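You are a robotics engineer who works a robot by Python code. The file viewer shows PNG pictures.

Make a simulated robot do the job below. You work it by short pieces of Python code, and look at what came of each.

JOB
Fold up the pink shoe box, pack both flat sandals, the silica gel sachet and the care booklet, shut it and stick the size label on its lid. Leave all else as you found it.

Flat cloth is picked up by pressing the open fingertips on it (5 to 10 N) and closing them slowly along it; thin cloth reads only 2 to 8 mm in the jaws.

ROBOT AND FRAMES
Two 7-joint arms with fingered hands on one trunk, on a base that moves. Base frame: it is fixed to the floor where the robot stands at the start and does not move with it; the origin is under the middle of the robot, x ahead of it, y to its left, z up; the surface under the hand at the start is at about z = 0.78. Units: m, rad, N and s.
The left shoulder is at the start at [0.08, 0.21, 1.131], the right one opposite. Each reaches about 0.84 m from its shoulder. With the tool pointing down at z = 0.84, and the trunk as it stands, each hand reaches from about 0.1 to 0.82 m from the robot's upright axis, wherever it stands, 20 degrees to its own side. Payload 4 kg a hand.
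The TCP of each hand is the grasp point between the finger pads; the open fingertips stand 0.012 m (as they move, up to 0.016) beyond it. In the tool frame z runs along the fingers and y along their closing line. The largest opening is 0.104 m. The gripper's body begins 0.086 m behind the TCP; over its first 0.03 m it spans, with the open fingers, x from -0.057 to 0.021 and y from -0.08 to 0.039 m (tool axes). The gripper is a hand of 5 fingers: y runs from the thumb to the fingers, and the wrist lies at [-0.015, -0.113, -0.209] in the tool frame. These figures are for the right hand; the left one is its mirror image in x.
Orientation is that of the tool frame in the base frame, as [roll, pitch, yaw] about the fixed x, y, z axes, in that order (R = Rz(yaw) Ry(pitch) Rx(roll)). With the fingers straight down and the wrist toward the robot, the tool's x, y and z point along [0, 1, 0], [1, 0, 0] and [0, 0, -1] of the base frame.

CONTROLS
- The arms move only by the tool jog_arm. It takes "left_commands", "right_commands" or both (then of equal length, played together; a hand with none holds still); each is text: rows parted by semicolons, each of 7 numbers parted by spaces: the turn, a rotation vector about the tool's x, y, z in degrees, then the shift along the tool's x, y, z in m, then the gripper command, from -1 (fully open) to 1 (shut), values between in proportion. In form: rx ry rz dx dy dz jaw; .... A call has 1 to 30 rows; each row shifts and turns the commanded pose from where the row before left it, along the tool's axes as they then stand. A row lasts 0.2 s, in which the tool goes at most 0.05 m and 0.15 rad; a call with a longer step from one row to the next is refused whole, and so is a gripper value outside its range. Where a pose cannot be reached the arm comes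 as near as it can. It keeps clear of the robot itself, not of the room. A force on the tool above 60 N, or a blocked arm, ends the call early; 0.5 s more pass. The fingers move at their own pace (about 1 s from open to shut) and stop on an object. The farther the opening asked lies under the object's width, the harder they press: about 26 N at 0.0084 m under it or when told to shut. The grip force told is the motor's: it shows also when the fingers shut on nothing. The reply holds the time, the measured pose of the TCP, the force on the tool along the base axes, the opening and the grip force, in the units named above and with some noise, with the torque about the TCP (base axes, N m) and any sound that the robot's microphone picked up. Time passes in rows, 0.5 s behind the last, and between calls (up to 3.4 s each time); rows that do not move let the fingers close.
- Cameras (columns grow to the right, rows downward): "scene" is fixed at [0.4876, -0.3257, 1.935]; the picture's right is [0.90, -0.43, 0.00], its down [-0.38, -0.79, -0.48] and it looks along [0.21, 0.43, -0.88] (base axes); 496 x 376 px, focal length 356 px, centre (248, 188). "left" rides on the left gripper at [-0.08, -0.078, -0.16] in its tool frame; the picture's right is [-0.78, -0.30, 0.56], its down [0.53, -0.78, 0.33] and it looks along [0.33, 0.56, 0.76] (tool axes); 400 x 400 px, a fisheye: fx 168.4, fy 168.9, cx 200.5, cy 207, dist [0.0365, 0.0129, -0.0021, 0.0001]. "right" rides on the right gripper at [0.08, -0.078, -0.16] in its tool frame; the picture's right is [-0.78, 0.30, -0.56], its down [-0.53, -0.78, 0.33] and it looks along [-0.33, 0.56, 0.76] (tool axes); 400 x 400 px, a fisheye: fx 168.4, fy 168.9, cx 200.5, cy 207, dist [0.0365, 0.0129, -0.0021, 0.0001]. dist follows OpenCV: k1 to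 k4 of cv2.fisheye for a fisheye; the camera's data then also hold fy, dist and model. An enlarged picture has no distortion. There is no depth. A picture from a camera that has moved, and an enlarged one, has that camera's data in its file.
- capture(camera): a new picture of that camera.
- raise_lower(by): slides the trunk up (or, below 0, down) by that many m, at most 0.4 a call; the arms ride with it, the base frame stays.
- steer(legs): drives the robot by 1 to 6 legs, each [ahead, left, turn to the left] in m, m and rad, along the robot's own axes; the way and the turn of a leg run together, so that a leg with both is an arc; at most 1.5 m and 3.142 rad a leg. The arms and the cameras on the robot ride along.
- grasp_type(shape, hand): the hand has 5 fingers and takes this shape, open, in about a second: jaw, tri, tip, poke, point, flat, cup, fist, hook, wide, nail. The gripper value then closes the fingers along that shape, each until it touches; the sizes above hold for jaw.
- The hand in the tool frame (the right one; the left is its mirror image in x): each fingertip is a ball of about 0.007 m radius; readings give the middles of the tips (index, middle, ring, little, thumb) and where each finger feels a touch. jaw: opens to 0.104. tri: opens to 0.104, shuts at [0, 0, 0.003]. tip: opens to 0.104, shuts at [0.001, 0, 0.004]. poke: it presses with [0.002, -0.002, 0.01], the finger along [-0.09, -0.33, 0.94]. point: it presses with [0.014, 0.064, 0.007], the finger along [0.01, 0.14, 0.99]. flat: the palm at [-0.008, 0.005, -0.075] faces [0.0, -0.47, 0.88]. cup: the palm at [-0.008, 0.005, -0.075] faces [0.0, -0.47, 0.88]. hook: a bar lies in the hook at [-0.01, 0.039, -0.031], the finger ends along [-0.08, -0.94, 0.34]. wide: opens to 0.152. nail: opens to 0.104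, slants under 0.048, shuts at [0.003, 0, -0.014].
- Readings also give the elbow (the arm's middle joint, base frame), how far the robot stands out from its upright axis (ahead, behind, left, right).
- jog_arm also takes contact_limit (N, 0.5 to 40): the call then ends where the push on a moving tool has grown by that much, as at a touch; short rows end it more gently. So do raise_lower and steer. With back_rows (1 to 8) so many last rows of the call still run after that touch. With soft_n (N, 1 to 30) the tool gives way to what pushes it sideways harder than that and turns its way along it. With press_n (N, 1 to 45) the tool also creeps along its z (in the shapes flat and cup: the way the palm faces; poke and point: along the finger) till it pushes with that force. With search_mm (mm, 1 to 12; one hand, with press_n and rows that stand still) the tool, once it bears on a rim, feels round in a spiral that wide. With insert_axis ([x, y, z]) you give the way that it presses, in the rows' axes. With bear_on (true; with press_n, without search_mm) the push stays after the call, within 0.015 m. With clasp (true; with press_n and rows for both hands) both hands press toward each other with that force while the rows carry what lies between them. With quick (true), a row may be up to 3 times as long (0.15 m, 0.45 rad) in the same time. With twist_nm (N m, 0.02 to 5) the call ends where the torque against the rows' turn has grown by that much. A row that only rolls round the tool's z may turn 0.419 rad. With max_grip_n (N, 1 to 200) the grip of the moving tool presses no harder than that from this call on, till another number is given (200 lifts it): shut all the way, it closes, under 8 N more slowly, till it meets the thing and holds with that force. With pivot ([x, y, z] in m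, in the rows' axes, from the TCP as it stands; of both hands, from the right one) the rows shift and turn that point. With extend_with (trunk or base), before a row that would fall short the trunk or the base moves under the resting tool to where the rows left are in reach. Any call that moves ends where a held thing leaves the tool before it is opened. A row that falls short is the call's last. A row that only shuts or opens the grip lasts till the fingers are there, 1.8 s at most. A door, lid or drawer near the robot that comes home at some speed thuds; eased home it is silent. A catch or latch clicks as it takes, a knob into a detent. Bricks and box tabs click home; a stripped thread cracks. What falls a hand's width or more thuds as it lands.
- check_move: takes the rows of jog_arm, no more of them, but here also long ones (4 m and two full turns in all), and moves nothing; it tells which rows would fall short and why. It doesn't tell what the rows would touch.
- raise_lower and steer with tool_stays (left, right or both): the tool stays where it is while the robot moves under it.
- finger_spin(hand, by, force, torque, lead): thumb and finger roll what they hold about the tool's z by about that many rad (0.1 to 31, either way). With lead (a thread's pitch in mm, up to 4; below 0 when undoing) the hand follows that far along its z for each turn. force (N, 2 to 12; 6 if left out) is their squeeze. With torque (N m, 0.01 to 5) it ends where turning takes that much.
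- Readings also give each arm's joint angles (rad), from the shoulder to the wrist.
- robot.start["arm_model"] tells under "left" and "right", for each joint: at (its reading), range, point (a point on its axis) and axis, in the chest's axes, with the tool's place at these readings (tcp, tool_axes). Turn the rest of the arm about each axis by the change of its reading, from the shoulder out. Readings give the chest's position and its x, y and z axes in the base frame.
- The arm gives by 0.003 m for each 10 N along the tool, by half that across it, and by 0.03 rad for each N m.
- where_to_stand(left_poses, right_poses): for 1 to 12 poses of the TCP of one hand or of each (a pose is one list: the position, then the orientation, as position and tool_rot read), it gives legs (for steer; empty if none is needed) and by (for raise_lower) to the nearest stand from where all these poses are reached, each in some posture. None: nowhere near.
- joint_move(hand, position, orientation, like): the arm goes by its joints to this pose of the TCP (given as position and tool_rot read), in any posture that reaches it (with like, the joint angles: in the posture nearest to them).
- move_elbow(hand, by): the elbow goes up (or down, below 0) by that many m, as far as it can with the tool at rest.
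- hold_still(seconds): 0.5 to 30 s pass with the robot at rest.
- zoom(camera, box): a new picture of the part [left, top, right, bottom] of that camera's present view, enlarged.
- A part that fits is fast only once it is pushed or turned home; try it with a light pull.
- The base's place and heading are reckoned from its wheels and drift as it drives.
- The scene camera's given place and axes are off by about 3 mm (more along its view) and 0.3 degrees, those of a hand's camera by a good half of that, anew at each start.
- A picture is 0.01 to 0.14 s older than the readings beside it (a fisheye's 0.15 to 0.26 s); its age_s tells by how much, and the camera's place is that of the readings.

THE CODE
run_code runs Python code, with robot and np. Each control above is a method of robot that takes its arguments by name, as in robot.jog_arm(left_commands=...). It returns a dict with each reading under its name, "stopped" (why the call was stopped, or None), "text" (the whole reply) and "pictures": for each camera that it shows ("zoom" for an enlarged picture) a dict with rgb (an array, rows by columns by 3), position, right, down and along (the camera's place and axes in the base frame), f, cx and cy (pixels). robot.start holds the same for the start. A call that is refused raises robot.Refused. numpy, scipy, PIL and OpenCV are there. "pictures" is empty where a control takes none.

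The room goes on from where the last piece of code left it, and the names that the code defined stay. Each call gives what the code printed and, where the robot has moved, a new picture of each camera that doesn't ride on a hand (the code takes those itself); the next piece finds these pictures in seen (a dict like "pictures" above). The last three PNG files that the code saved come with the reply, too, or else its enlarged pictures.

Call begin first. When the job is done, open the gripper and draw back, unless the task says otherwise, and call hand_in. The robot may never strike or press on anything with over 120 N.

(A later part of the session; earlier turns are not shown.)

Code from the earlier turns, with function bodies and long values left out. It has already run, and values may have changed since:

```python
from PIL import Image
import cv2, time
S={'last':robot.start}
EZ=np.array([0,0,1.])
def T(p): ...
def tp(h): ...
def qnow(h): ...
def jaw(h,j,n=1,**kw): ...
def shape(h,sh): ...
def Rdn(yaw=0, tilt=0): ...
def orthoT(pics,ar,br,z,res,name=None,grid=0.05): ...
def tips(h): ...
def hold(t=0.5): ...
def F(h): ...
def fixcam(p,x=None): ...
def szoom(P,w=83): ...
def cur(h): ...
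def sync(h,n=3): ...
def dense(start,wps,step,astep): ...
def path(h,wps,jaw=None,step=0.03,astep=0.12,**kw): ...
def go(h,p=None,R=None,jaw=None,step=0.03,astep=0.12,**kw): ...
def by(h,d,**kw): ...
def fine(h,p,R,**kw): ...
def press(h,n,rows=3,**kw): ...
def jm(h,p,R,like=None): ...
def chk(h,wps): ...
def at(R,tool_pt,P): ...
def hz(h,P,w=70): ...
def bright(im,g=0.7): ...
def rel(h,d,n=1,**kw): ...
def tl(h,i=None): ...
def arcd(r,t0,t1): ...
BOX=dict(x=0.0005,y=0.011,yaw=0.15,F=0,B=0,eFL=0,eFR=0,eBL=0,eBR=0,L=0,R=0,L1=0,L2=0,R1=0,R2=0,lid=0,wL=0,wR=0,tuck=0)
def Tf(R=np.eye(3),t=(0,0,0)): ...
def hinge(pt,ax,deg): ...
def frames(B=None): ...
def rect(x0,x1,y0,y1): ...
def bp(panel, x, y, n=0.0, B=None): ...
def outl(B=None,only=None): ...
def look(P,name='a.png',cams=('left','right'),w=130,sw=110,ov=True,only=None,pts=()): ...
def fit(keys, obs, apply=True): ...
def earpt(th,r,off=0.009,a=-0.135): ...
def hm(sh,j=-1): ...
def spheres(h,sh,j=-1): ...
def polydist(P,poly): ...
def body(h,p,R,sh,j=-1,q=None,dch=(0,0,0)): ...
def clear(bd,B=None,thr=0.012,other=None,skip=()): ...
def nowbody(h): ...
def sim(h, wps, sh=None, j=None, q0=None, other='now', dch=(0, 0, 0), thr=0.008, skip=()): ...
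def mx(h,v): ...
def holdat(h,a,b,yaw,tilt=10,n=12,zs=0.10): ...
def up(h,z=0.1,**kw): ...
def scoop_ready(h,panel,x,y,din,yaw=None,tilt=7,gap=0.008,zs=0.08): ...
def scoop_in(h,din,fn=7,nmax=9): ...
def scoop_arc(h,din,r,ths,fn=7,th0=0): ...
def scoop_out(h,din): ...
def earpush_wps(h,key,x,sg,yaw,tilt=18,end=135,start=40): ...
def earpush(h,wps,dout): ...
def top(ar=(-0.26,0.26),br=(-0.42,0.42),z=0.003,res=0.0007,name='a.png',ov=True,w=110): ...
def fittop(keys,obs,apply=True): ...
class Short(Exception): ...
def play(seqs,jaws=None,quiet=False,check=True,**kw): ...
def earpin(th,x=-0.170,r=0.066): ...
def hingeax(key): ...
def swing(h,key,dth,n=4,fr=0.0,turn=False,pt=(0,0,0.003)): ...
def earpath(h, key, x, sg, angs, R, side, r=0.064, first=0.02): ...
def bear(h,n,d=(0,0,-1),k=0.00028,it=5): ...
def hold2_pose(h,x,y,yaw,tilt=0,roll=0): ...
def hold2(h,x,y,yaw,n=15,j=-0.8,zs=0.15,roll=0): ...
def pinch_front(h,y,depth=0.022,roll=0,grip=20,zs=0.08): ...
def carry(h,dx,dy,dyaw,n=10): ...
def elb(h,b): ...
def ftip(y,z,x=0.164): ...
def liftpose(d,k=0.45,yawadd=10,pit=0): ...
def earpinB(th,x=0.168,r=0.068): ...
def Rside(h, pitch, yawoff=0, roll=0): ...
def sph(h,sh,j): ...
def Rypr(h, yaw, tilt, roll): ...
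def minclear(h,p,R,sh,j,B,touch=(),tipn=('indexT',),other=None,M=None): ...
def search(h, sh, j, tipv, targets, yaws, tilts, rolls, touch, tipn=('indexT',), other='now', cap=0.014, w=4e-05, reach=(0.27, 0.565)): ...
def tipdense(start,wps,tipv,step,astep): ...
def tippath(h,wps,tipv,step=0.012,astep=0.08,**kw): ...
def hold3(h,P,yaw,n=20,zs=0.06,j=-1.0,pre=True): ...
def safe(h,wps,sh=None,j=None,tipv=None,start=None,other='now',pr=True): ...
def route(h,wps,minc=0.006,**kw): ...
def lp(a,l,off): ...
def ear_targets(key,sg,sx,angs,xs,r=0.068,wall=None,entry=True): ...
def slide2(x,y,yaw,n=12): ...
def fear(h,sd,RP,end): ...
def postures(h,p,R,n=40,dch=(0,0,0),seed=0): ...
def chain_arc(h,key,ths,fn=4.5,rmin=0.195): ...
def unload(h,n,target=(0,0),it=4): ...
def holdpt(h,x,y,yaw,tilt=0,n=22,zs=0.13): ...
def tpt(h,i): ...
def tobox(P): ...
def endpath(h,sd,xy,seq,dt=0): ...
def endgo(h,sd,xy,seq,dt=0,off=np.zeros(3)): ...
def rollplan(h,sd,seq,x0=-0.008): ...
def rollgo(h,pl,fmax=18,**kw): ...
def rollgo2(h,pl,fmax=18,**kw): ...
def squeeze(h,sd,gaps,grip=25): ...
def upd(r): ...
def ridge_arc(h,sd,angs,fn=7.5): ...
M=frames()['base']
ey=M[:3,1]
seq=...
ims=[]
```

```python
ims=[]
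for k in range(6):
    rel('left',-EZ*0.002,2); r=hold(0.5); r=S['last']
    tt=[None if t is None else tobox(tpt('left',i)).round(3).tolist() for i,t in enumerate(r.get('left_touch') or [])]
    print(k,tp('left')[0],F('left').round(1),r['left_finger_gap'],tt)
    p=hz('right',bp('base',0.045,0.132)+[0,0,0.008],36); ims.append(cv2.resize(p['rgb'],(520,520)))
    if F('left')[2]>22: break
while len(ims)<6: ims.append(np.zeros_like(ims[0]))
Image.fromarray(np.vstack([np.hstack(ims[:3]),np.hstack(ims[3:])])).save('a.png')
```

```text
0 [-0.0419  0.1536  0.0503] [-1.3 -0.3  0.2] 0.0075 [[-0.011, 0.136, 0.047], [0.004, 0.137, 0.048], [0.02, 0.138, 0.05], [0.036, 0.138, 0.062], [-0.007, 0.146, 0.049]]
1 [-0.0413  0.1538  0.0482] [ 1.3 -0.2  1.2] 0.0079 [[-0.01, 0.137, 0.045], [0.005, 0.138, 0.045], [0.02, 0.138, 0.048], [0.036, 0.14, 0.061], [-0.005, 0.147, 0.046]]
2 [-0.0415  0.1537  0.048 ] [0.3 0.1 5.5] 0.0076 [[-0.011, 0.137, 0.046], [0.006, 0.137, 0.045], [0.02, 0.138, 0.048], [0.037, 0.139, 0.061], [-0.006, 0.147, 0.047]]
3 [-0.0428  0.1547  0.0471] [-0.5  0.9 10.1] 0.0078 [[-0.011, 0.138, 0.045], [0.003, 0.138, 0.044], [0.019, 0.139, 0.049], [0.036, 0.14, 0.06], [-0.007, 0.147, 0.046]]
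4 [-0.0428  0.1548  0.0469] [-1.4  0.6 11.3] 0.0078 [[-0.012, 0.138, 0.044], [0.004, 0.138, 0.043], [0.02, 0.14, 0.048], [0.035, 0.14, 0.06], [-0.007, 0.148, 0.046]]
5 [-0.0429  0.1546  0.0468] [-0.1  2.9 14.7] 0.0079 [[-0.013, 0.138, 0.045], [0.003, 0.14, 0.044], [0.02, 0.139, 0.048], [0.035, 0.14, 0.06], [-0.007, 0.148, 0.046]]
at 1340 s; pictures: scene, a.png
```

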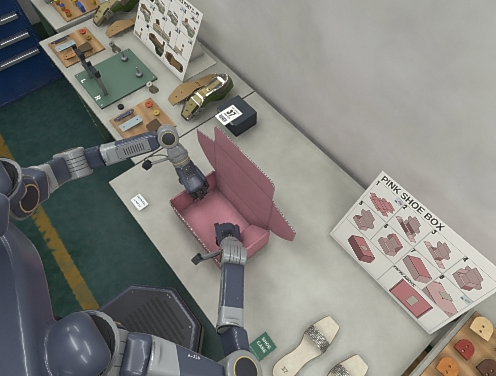

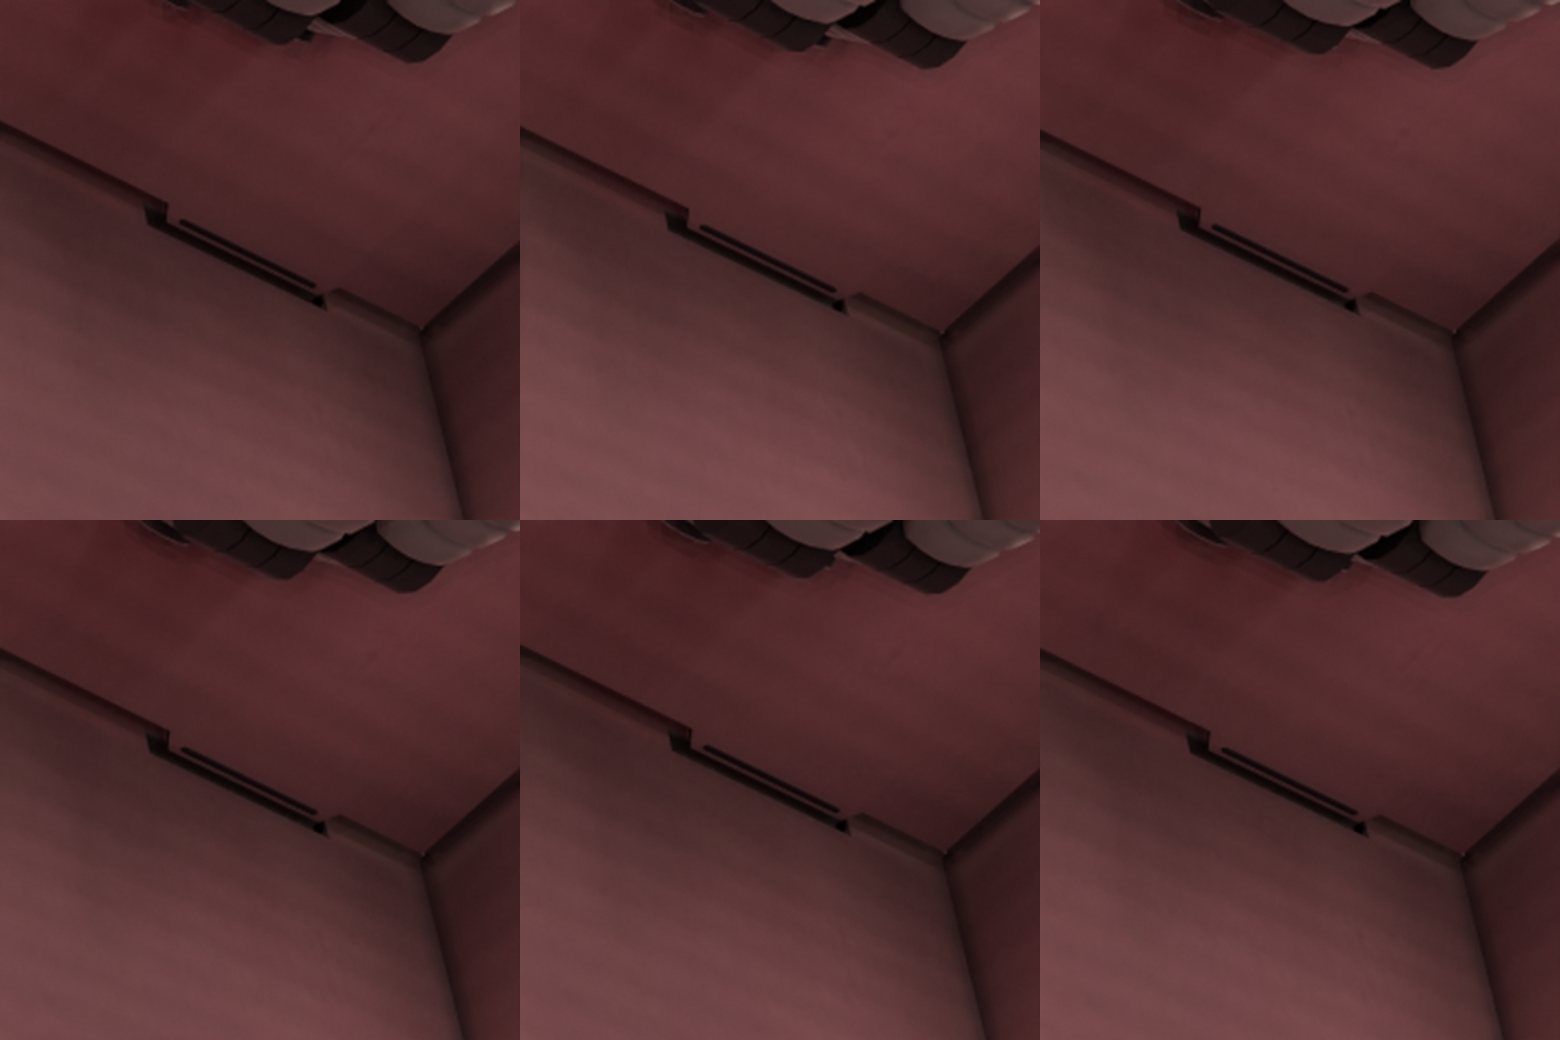

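```python
ims=[]
rel('left',EZ*0.003,2)
r=jaw('left',1,3,max_grip_n=7); print(r['left_finger_gap'],r['left_grasp_force'],F('left').round(1))
for k in range(12):
    rel('left',-EZ*0.003,2); r=hold(0.5); r=S['last']
    tt=[None if t is None else tobox(tpt('left',i)).round(3).tolist() for i,t in enumerate(r.get('left_touch') or [])]
    print(k,tp('left')[0],F('left').round(1),r['left_finger_gap'],tt)
    p=hz('right',bp('base',0.045,0.132)+[0,0,0.008],36); ims.append(cv2.resize(p['rgb'],(390,390)))
    if F('left')[2]>20: break
while len(ims)<12: ims.append(np.zeros_like(ims[0]))
Image.fromarray(np.vstack([np.hstack(ims[:4]),np.hstack(ims[4:8]),np.hstack(ims[8:])])).save('a.png')
```

```text
0.0095 7.8 [ 2.9 -1.7  8.1]
0 [-0.0419  0.1536  0.0435] [ 1.1 -1.9  8.1] 0.0084 [[-0.014, 0.137, 0.04], [0.004, 0.138, 0.041], None, [0.036, 0.14, 0.056], [-0.006, 0.148, 0.041]]
1 [-0.0422  0.1533  0.0401] [-0.  -1.2  8.2] 0.0074 [[-0.013, 0.137, 0.036], [0.004, 0.138, 0.036], None, [0.035, 0.139, 0.053], [-0.007, 0.147, 0.038]]
2 [-0.0412  0.1533  0.036 ] [1.2 0.2 7.6] 0.0074 [[-0.013, 0.137, 0.032], [0.005, 0.139, 0.034], None, [0.036, 0.139, 0.048], [-0.006, 0.147, 0.033]]
3 [-0.0417  0.1543  0.0338] [-0.7 -0.6  8.9] 0.0074 [[-0.013, 0.138, 0.03], [0.005, 0.139, 0.031], None, [0.035, 0.14, 0.046], [-0.006, 0.148, 0.03]]
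4 [-0.0415  0.153   0.0316] [-1.1  1.2 10.9] 0.0084 [[-0.012, 0.137, 0.028], [0.005, 0.138, 0.028], None, [0.035, 0.138, 0.044], [-0.007, 0.146, 0.03]]
5 [-0.0414  0.1529  0.0321] [-2.7  0.7 16.1] 0.0085 [[-0.013, 0.137, 0.028], [0.004, 0.138, 0.028], None, [0.035, 0.139, 0.045], [-0.007, 0.147, 0.03]]
6 [-0.0416  0.1519  0.0298] [-1.1 -0.  20.6] 0.0077 [[-0.013, 0.135, 0.025], [0.004, 0.136, 0.026], None, [0.036, 0.139, 0.042], [-0.006, 0.146, 0.028]]
at 1351 s; pictures: scene, a.png
```

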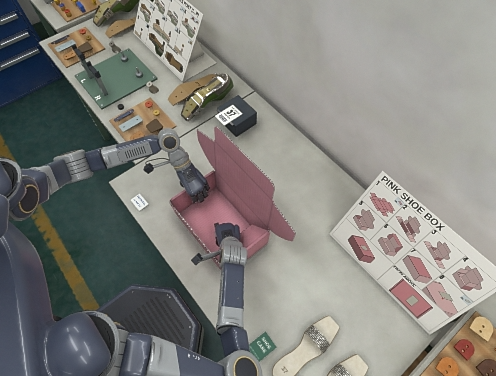

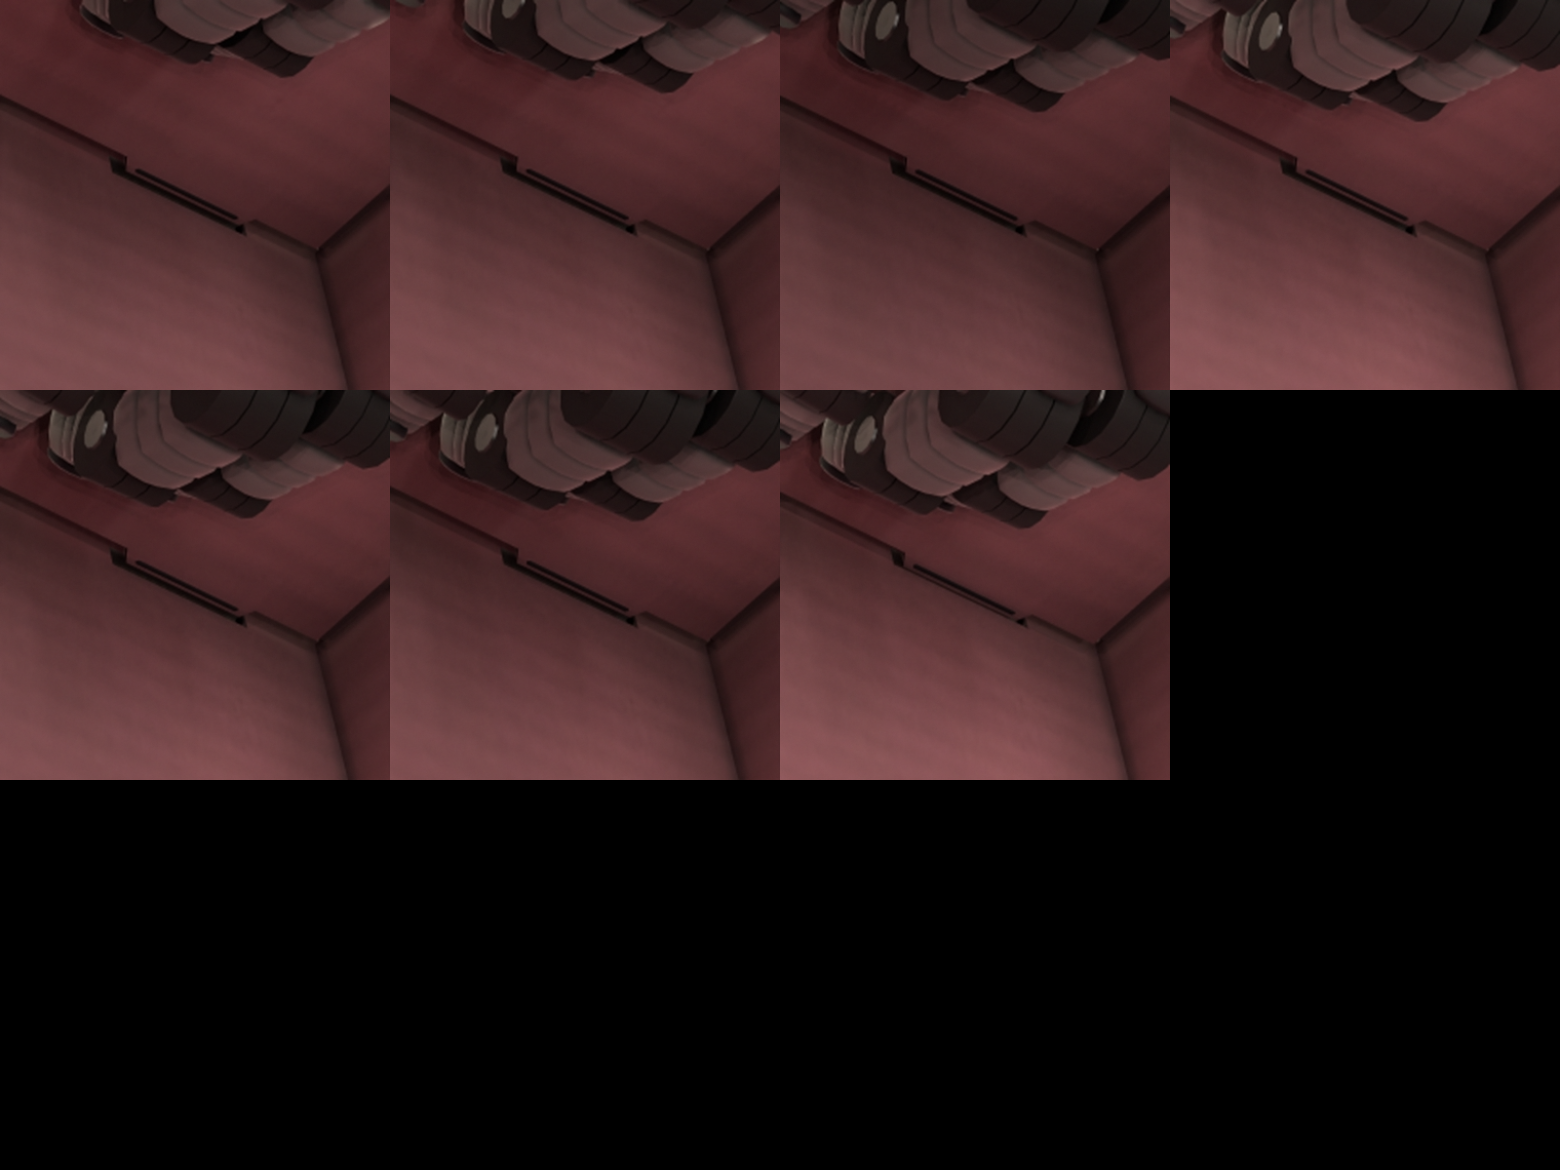

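```python
ims=[]
for k in range(6):
    rel('left',-EZ*0.0025,2); r=hold(0.5); r=S['last']
    tt=[None if t is None else tobox(tpt('left',i)).round(3).tolist() for i,t in enumerate(r.get('left_touch') or [])]
    print(k,tp('left')[0],F('left').round(1),r['left_finger_gap'],tt)
    p=hz('right',bp('base',0.045,0.132)+[0,0,0.008],36); ims.append(cv2.resize(p['rgb'],(520,520)))
    if F('left')[2]>29: break
while len(ims)<6: ims.append(np.zeros_like(ims[0]))
Image.fromarray(np.vstack([np.hstack(ims[:3]),np.hstack(ims[3:])])).save('a.png')
```

```text
## t=1352.2 heard: click, click
0 [-0.0409  0.1524  0.0297] [-1.3 -0.2 22.4] 0.0075 [[-0.012, 0.137, 0.025], [0.005, 0.137, 0.026], None, [0.036, 0.139, 0.042], [-0.005, 0.146, 0.027]]
1 [-0.0407  0.1522  0.0294] [-1.7  0.4 26. ] 0.0075 [[-0.011, 0.137, 0.025], [0.005, 0.137, 0.026], None, [0.035, 0.138, 0.042], [-0.007, 0.146, 0.028]]
2 [-0.0418  0.1521  0.0282] [-2.7  1.2 29.9] 0.0075 [[-0.012, 0.137, 0.024], [0.004, 0.138, 0.024], None, [0.035, 0.139, 0.041], [-0.008, 0.148, 0.026]]
at 1354 s; pictures: scene, a.png
```

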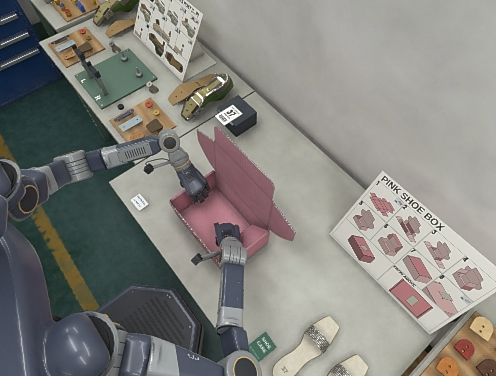

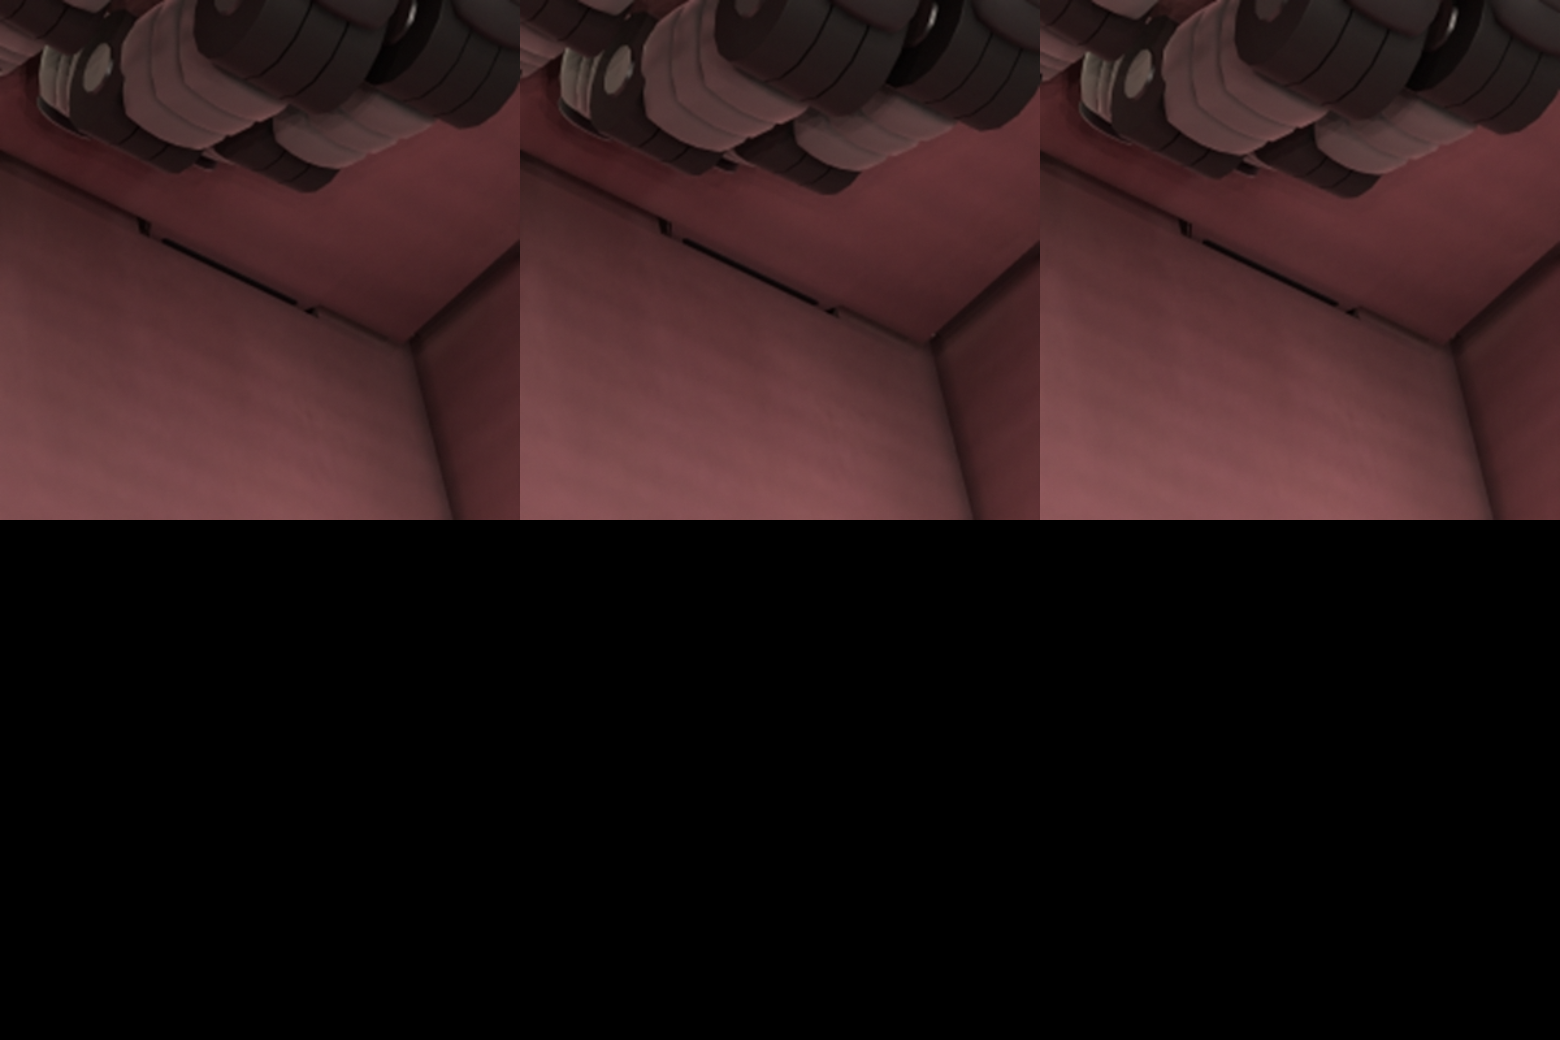

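```python
BOX.update(L=90,L1=90,L2=90)
rel('left',EZ*0.005,2); jaw('left',0.35,2); rel('left',EZ*0.06,4); rel('left',EZ*0.07,3)
print(F('left').round(1))
rel('right',EZ*0.03+ey*0.008,3); rel('right',EZ*0.06+ey*0.008,4); print(F('right').round(1)); rel('right',EZ*0.08,4)
R=Rdn(90+BOX['yaw'],10); route('right',[(bp('base',-0.008,-0.13)+EZ*0.2,R)])
shape('right','jaw'); jaw('right',-1)
look(bp('base',0,-0.08)+[0,0,0.05],name='b.png',cams=('left','right'),w=150)
look(bp('base',0,0)+[0,0,0.05],name='a.png',cams=('scene',),sw=160)
```

```text
[ 0.4  0.7 -0.1]
[-0.4 -0.3 -0.4]
clear: ['55 lid/palm']
at 1368 s; pictures: scene, b.png, a.png
```

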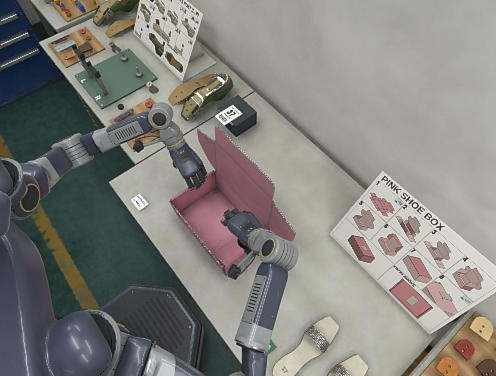

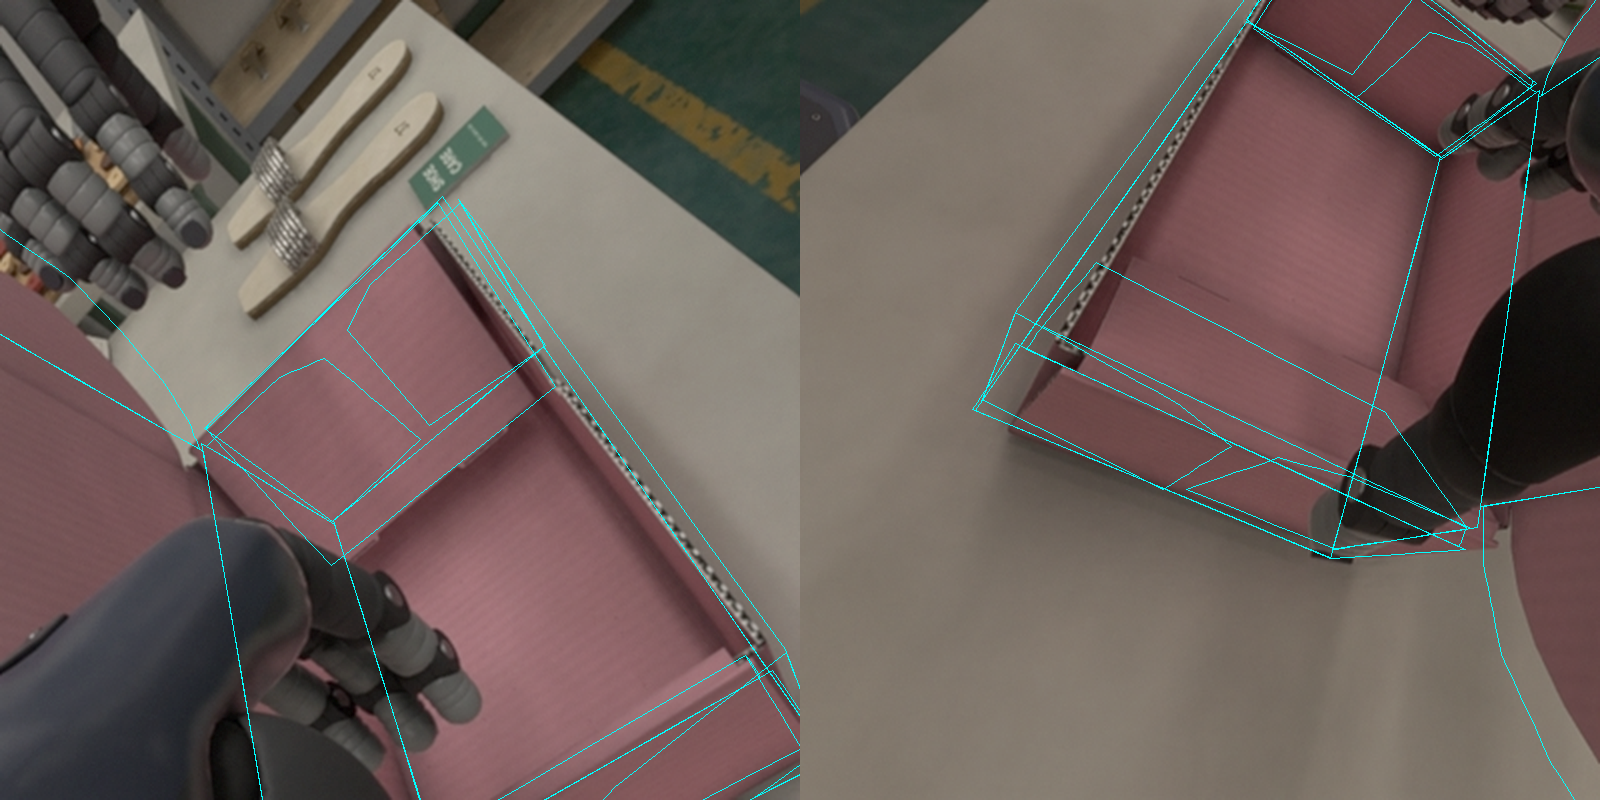

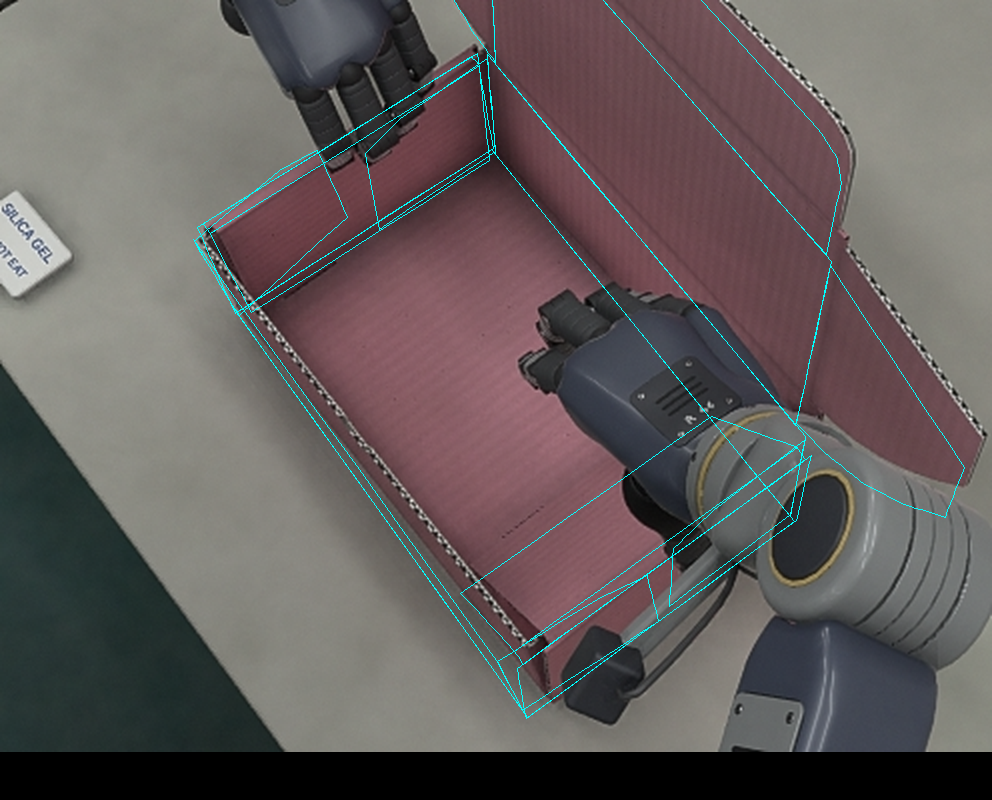

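```python
fit(['x','y','yaw','F','B'],[('scene','F',-0.197,0.143,203,243),('scene','F',-0.197,-0.143,528,646),('scene','wR',0.332,-0.235,986,436),('scene','L',0.0905,0.256,478,44),('scene','L',-0.0905,0.256,205,230),('scene','R',-0.0905,-0.147,551,700)])
look(bp('base',0,-0.08)+[0,0,0.05],name='b.png',cams=('left','right'),w=150)
```

```text
{'x': np.float64(-0.031), 'y': np.float64(0.0109), 'yaw': np.float64(0.2385), 'F': np.float64(86.5253), 'B': np.float64(87.9039)} resid [-1. -3. -1. -0. -0. -0. -1.  1.  1. -2.  3.  4.]
at 1368 s; pictures: b.png
```

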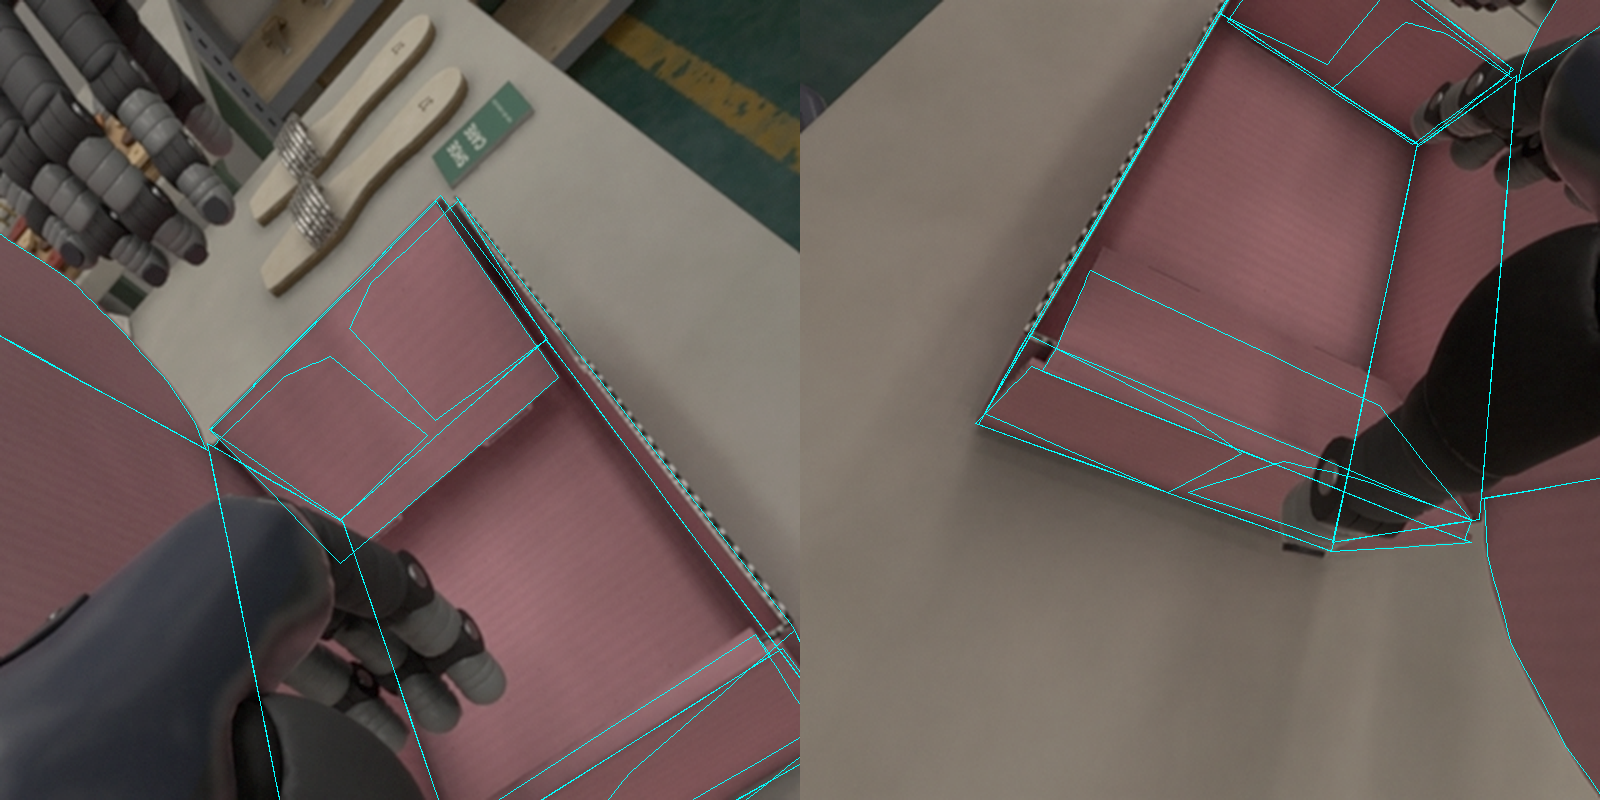

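```python
M=frames()['base']; ex=M[:3,0]; ey=M[:3,1]
BOX.update(R=87,R1=67,R2=67)
seq=[(90,214,0.07,6,0.012),(90,225,0.07,5,0.003),(90,234,0.07,2,0.001),(90,243,0.07,0,0.001),(90,251,0.07,0,0.001)]
pl=rollplan('right','R',seq); p,R,ch,j=pl[0]
route('right',[(p+EZ*0.07,R),(p+EZ*0.012,R)],minc=0.003,jaw=j)
rollgo2('right',pl,max_grip_n=26)
squeeze('right','R',[0.021,0.014],grip=20)
p=hz('left',bp('base',0.0,-0.132)+[0,0,0.008],60); Image.fromarray(cv2.resize(p['rgb'],(800,800))).save('a.png')
```

```text
clear: ['28 R1/thumbT', '6 R/thumbM']
{'R': 90, 'R1': 62.0, 'R2': 62.0} F [-0.5 -0.9  0. ] [ 0.   0.5 -0.8] gap 0.0747 0.0 []
{'R': 90, 'R1': 67.5, 'R2': 67.5} F [ 0.8 -0.   0.2] [ 0.1 -0.2 -0.1] gap 0.0609 0.1 []
{'R': 90, 'R1': 72.0, 'R2': 72.0} F [-0.3  1.3  1. ] [-0.2  0.1  0. ] gap 0.0494 0.1 [[-0.012, -0.095, 0.059], None, None, None, None]
  !! right off by [0.0005 0.0051 0.0018] 0.002 F [0.3 0.3 1.2]
{'R': 90, 'R1': 76.5, 'R2': 76.5} F [0.3 0.3 1.2] [-0.4  0.6 -0.7] gap 0.0416 0.0 []
{'R': 90, 'R1': 80.5, 'R2': 80.5} F [-0.8  0.6  0. ] [-0.6 -0.2 -0.5] gap 0.035 0.1 [[-0.014, -0.115, 0.044], [0.004, -0.115, 0.045], None, None, None]
0.021 F [0.1 1.  1.1] gap 0.017 1.8 [[-0.012, -0.135, 0.048], None, None, None, None] None []
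0.014 F [ 0.7 -0.8  0.4] gap 0.0133 0.0 [] None []
at 1381 s; pictures: scene, a.png
```

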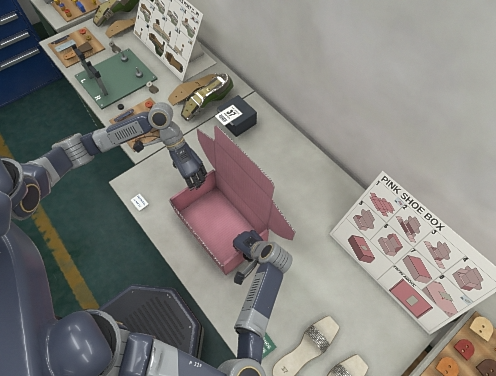

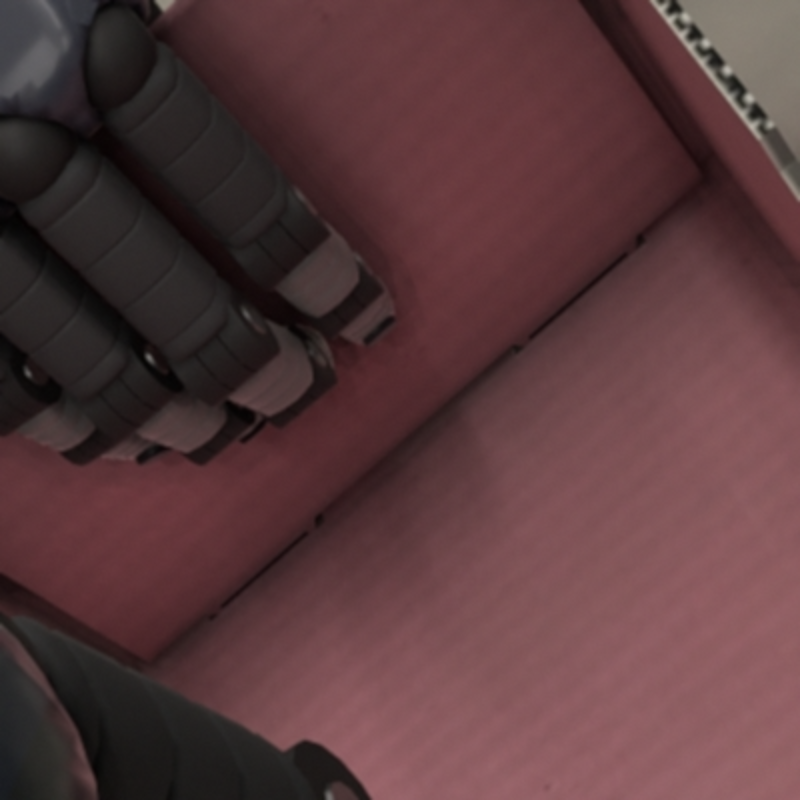

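```python
r=jaw('right',1,3,max_grip_n=7); print(r['right_finger_gap'],r['right_grasp_force'],F('right').round(1))
ims=[]
for k in range(14):
    rel('right',-EZ*(0.004 if tp('right')[0][2]>0.04 else 0.0025),2); r=hold(0.5); r=S['last']
    tt=[None if t is None else tobox(tpt('right',i)).round(3).tolist() for i,t in enumerate(r.get('right_touch') or [])]
    print(k,tp('right')[0],F('right').round(1),r['right_finger_gap'],tt)
    if F('right')[2]>27: break
p=hz('left',bp('base',0.0,-0.132)+[0,0,0.008],60); Image.fromarray(cv2.resize(p['rgb'],(800,800))).save('a.png')
```

```text
0.0051 6.8 [-1.  -0.2 -0.1]
0 [-0.0379 -0.1297  0.0491] [-0.1  0.   4.1] 0.0053 [[-0.013, -0.137, 0.045], [0.004, -0.137, 0.046], [0.02, -0.137, 0.05], [0.036, -0.137, 0.061], [-0.007, -0.145, 0.046]]
1 [-0.038  -0.1294  0.0477] [-1.7 -2.7 10.9] 0.0052 [[-0.014, -0.136, 0.044], [0.003, -0.137, 0.045], [0.019, -0.138, 0.048], [0.036, -0.138, 0.06], [-0.008, -0.146, 0.044]]
2 [-0.0367 -0.1308  0.0439] [-0.7 -2.1 11.2] 0.0053 [[-0.013, -0.138, 0.04], [0.004, -0.138, 0.041], [0.021, -0.137, 0.044], [0.036, -0.139, 0.056], [-0.006, -0.147, 0.041]]
3 [-0.0381 -0.1303  0.0395] [-0.7 -1.2  9.6] 0.0079 [[-0.013, -0.137, 0.036], [0.004, -0.138, 0.037], [0.02, -0.138, 0.04], [0.036, -0.138, 0.052], [-0.008, -0.146, 0.038]]
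4 [-0.0386 -0.1298  0.0376] [-0.9 -2.  11.3] 0.0082 [[-0.015, -0.137, 0.034], [0.003, -0.136, 0.035], [0.018, -0.137, 0.038], [0.034, -0.137, 0.05], [-0.008, -0.145, 0.036]]
5 [-0.0364 -0.1299  0.0365] [ 0.7 -1.4 11.7] 0.0082 [[-0.012, -0.136, 0.033], [0.005, -0.137, 0.034], [0.021, -0.138, 0.037], [0.037, -0.138, 0.05], [-0.005, -0.146, 0.035]]
6 [-0.0366 -0.1295  0.0323] [-0.9 -0.9 10.2] 0.0063 [[-0.012, -0.136, 0.027], [0.004, -0.137, 0.029], [0.021, -0.137, 0.032], [0.035, -0.137, 0.045], [-0.006, -0.146, 0.029]]
7 [-0.0369 -0.1301  0.0314] [ 0.1 -1.2 11.4] 0.0057 [[-0.013, -0.137, 0.028], [0.004, -0.137, 0.028], [0.02, -0.138, 0.032], [0.037, -0.138, 0.045], [-0.006, -0.147, 0.028]]
8 [-0.0359 -0.1299  0.031 ] [-1.4 -1.7 14.7] 0.0057 [[-0.01, -0.137, 0.028], [0.005, -0.138, 0.028], [0.022, -0.138, 0.031], [0.037, -0.138, 0.043], [-0.005, -0.147, 0.028]]
9 [-0.0373 -0.1297  0.0291] [-1.1 -1.9 17.2] 0.0052 [[-0.012, -0.137, 0.025], [0.004, -0.138, 0.026], [0.021, -0.137, 0.029], [0.035, -0.137, 0.042], [-0.007, -0.147, 0.026]]
   ## t=1395.4 heard: click, click
10 [-0.0367 -0.1304  0.0289] [-1.4 -2.  21.5] 0.0063 [[-0.013, -0.137, 0.024], [0.004, -0.138, 0.026], [0.021, -0.138, 0.029], [0.035, -0.138, 0.042], [-0.007, -0.148, 0.026]]
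11 [-0.0367 -0.1304  0.0287] [-0.1  0.1 25. ] 0.0063 [[-0.012, -0.138, 0.024], [0.004, -0.138, 0.026], [0.02, -0.138, 0.029], [0.036, -0.139, 0.041], [-0.006, -0.146, 0.026]]
12 [-0.0363 -0.1299  0.0284] [-0.5 -3.  27.7] 0.0059 [[-0.012, -0.138, 0.024], [0.006, -0.138, 0.026], [0.022, -0.138, 0.029], [0.036, -0.139, 0.04], [-0.005, -0.146, 0.026]]
at 1398 s; pictures: scene, a.png
```

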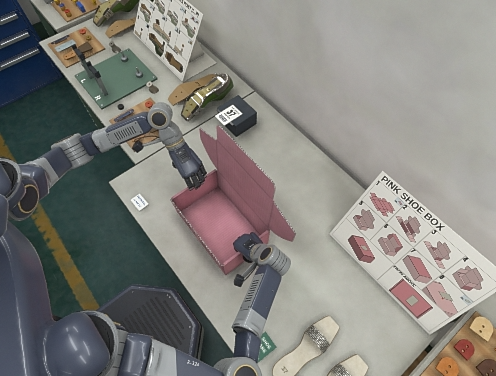

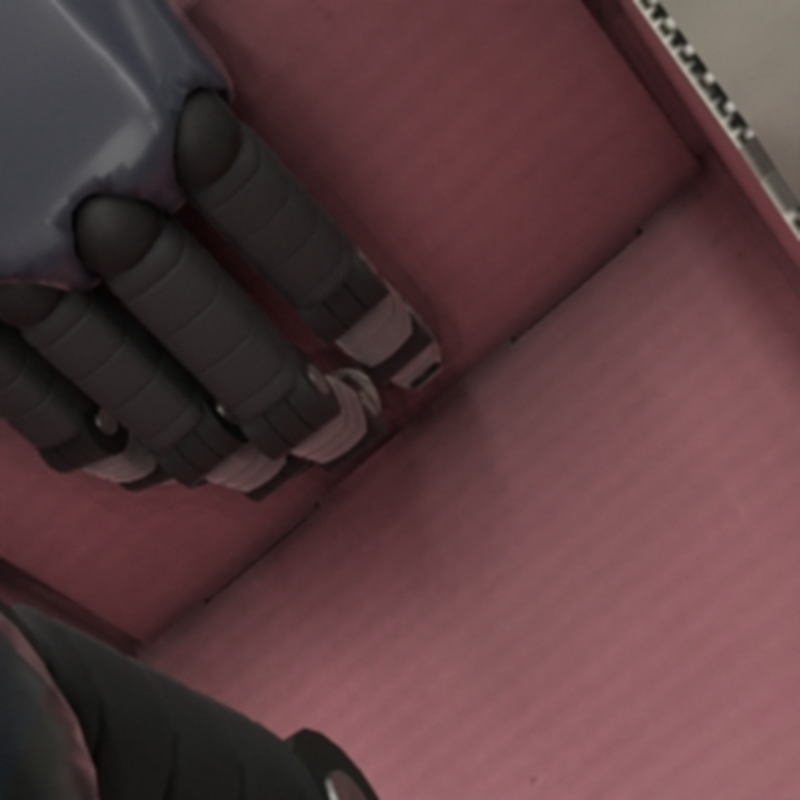

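```python
BOX.update(R=90,R1=90,R2=90,eFL=90,eFR=90,eBL=90,eBR=90)
rel('right',EZ*0.005,2); jaw('right',0.35,2,max_grip_n=26); rel('right',EZ*0.06,4); rel('right',EZ*0.08,3)
R=Rdn(10,0)
print(chk('right',[(np.array([-0.07,-0.25,0.2]),Rdn(50,0)),(np.array([-0.06,-0.47,0.17]),R)]))
route('right',[(np.array([-0.07,-0.25,0.2]),Rdn(50,0)),(np.array([-0.06,-0.47,0.17]),R)],jaw=-1)
print(qnow('right'))
look(np.array([-0.08,-0.50,0.01]),name='a.png',cams=('scene','right'),sw=130,w=200,ov=False)
```

```text
every row is in reach
clear: ['50 R1/middleT', '65 wR/littleT']
[ 1.593  1.337 -1.515  1.504  1.531 -0.986 -0.325]
at 1409 s; pictures: scene, a.png
```

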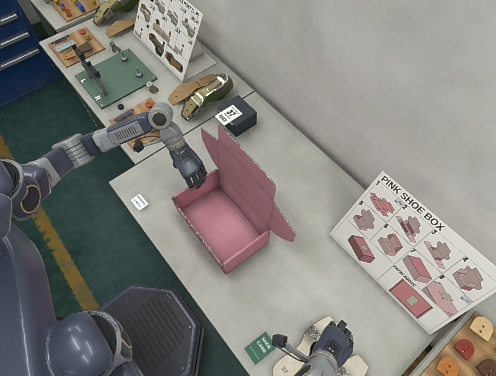

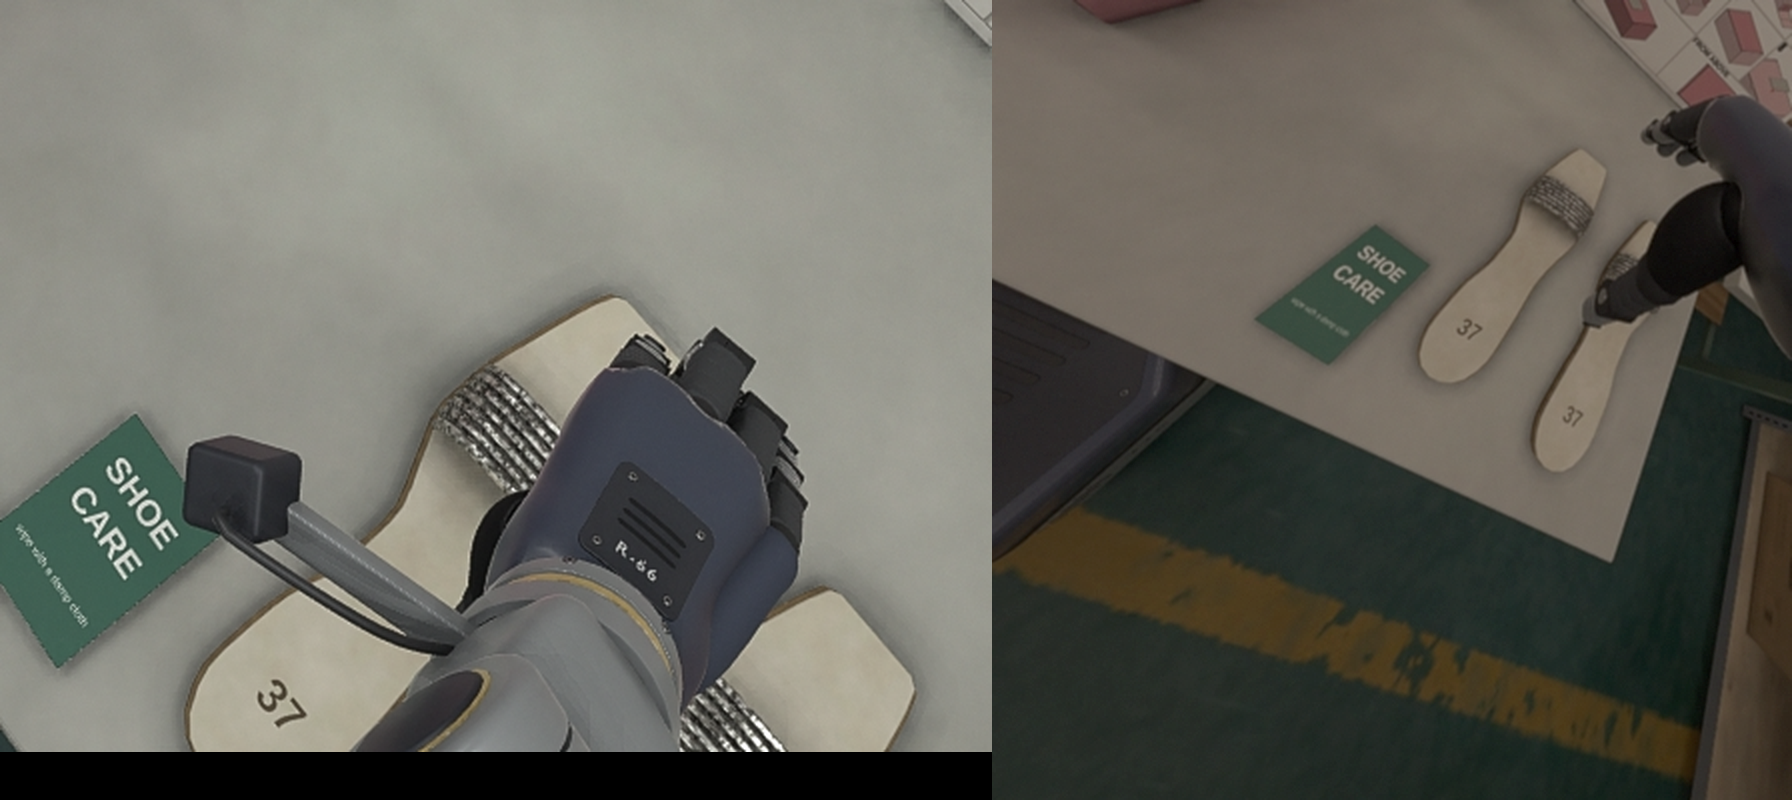

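```python
R=Rdn(0,-25)
route('right',[(np.array([-0.06,-0.56,0.11]),R)])
print(tp('right')[0],qnow('right'))
V1=[hz('right',np.array(P),120) for P in [(-0.02,-0.46,0.01),(-0.14,-0.46,0.01),(-0.14,-0.58,0.01),(-0.17,-0.38,0.0)]]
print(T(V1[0]['position']))
orthoT(V1,(-0.25,0.09),(-0.66,-0.32),0.012,0.0004,'a.png')
```

```text
clear: ['29 sandals/middleT']
[-0.059  -0.5602  0.1097] [ 1.223  1.386 -1.593  0.84   1.532 -1.229 -0.389]
[-0.0635 -0.4796  0.2877]
at 1417 s; pictures: scene, a.png
```

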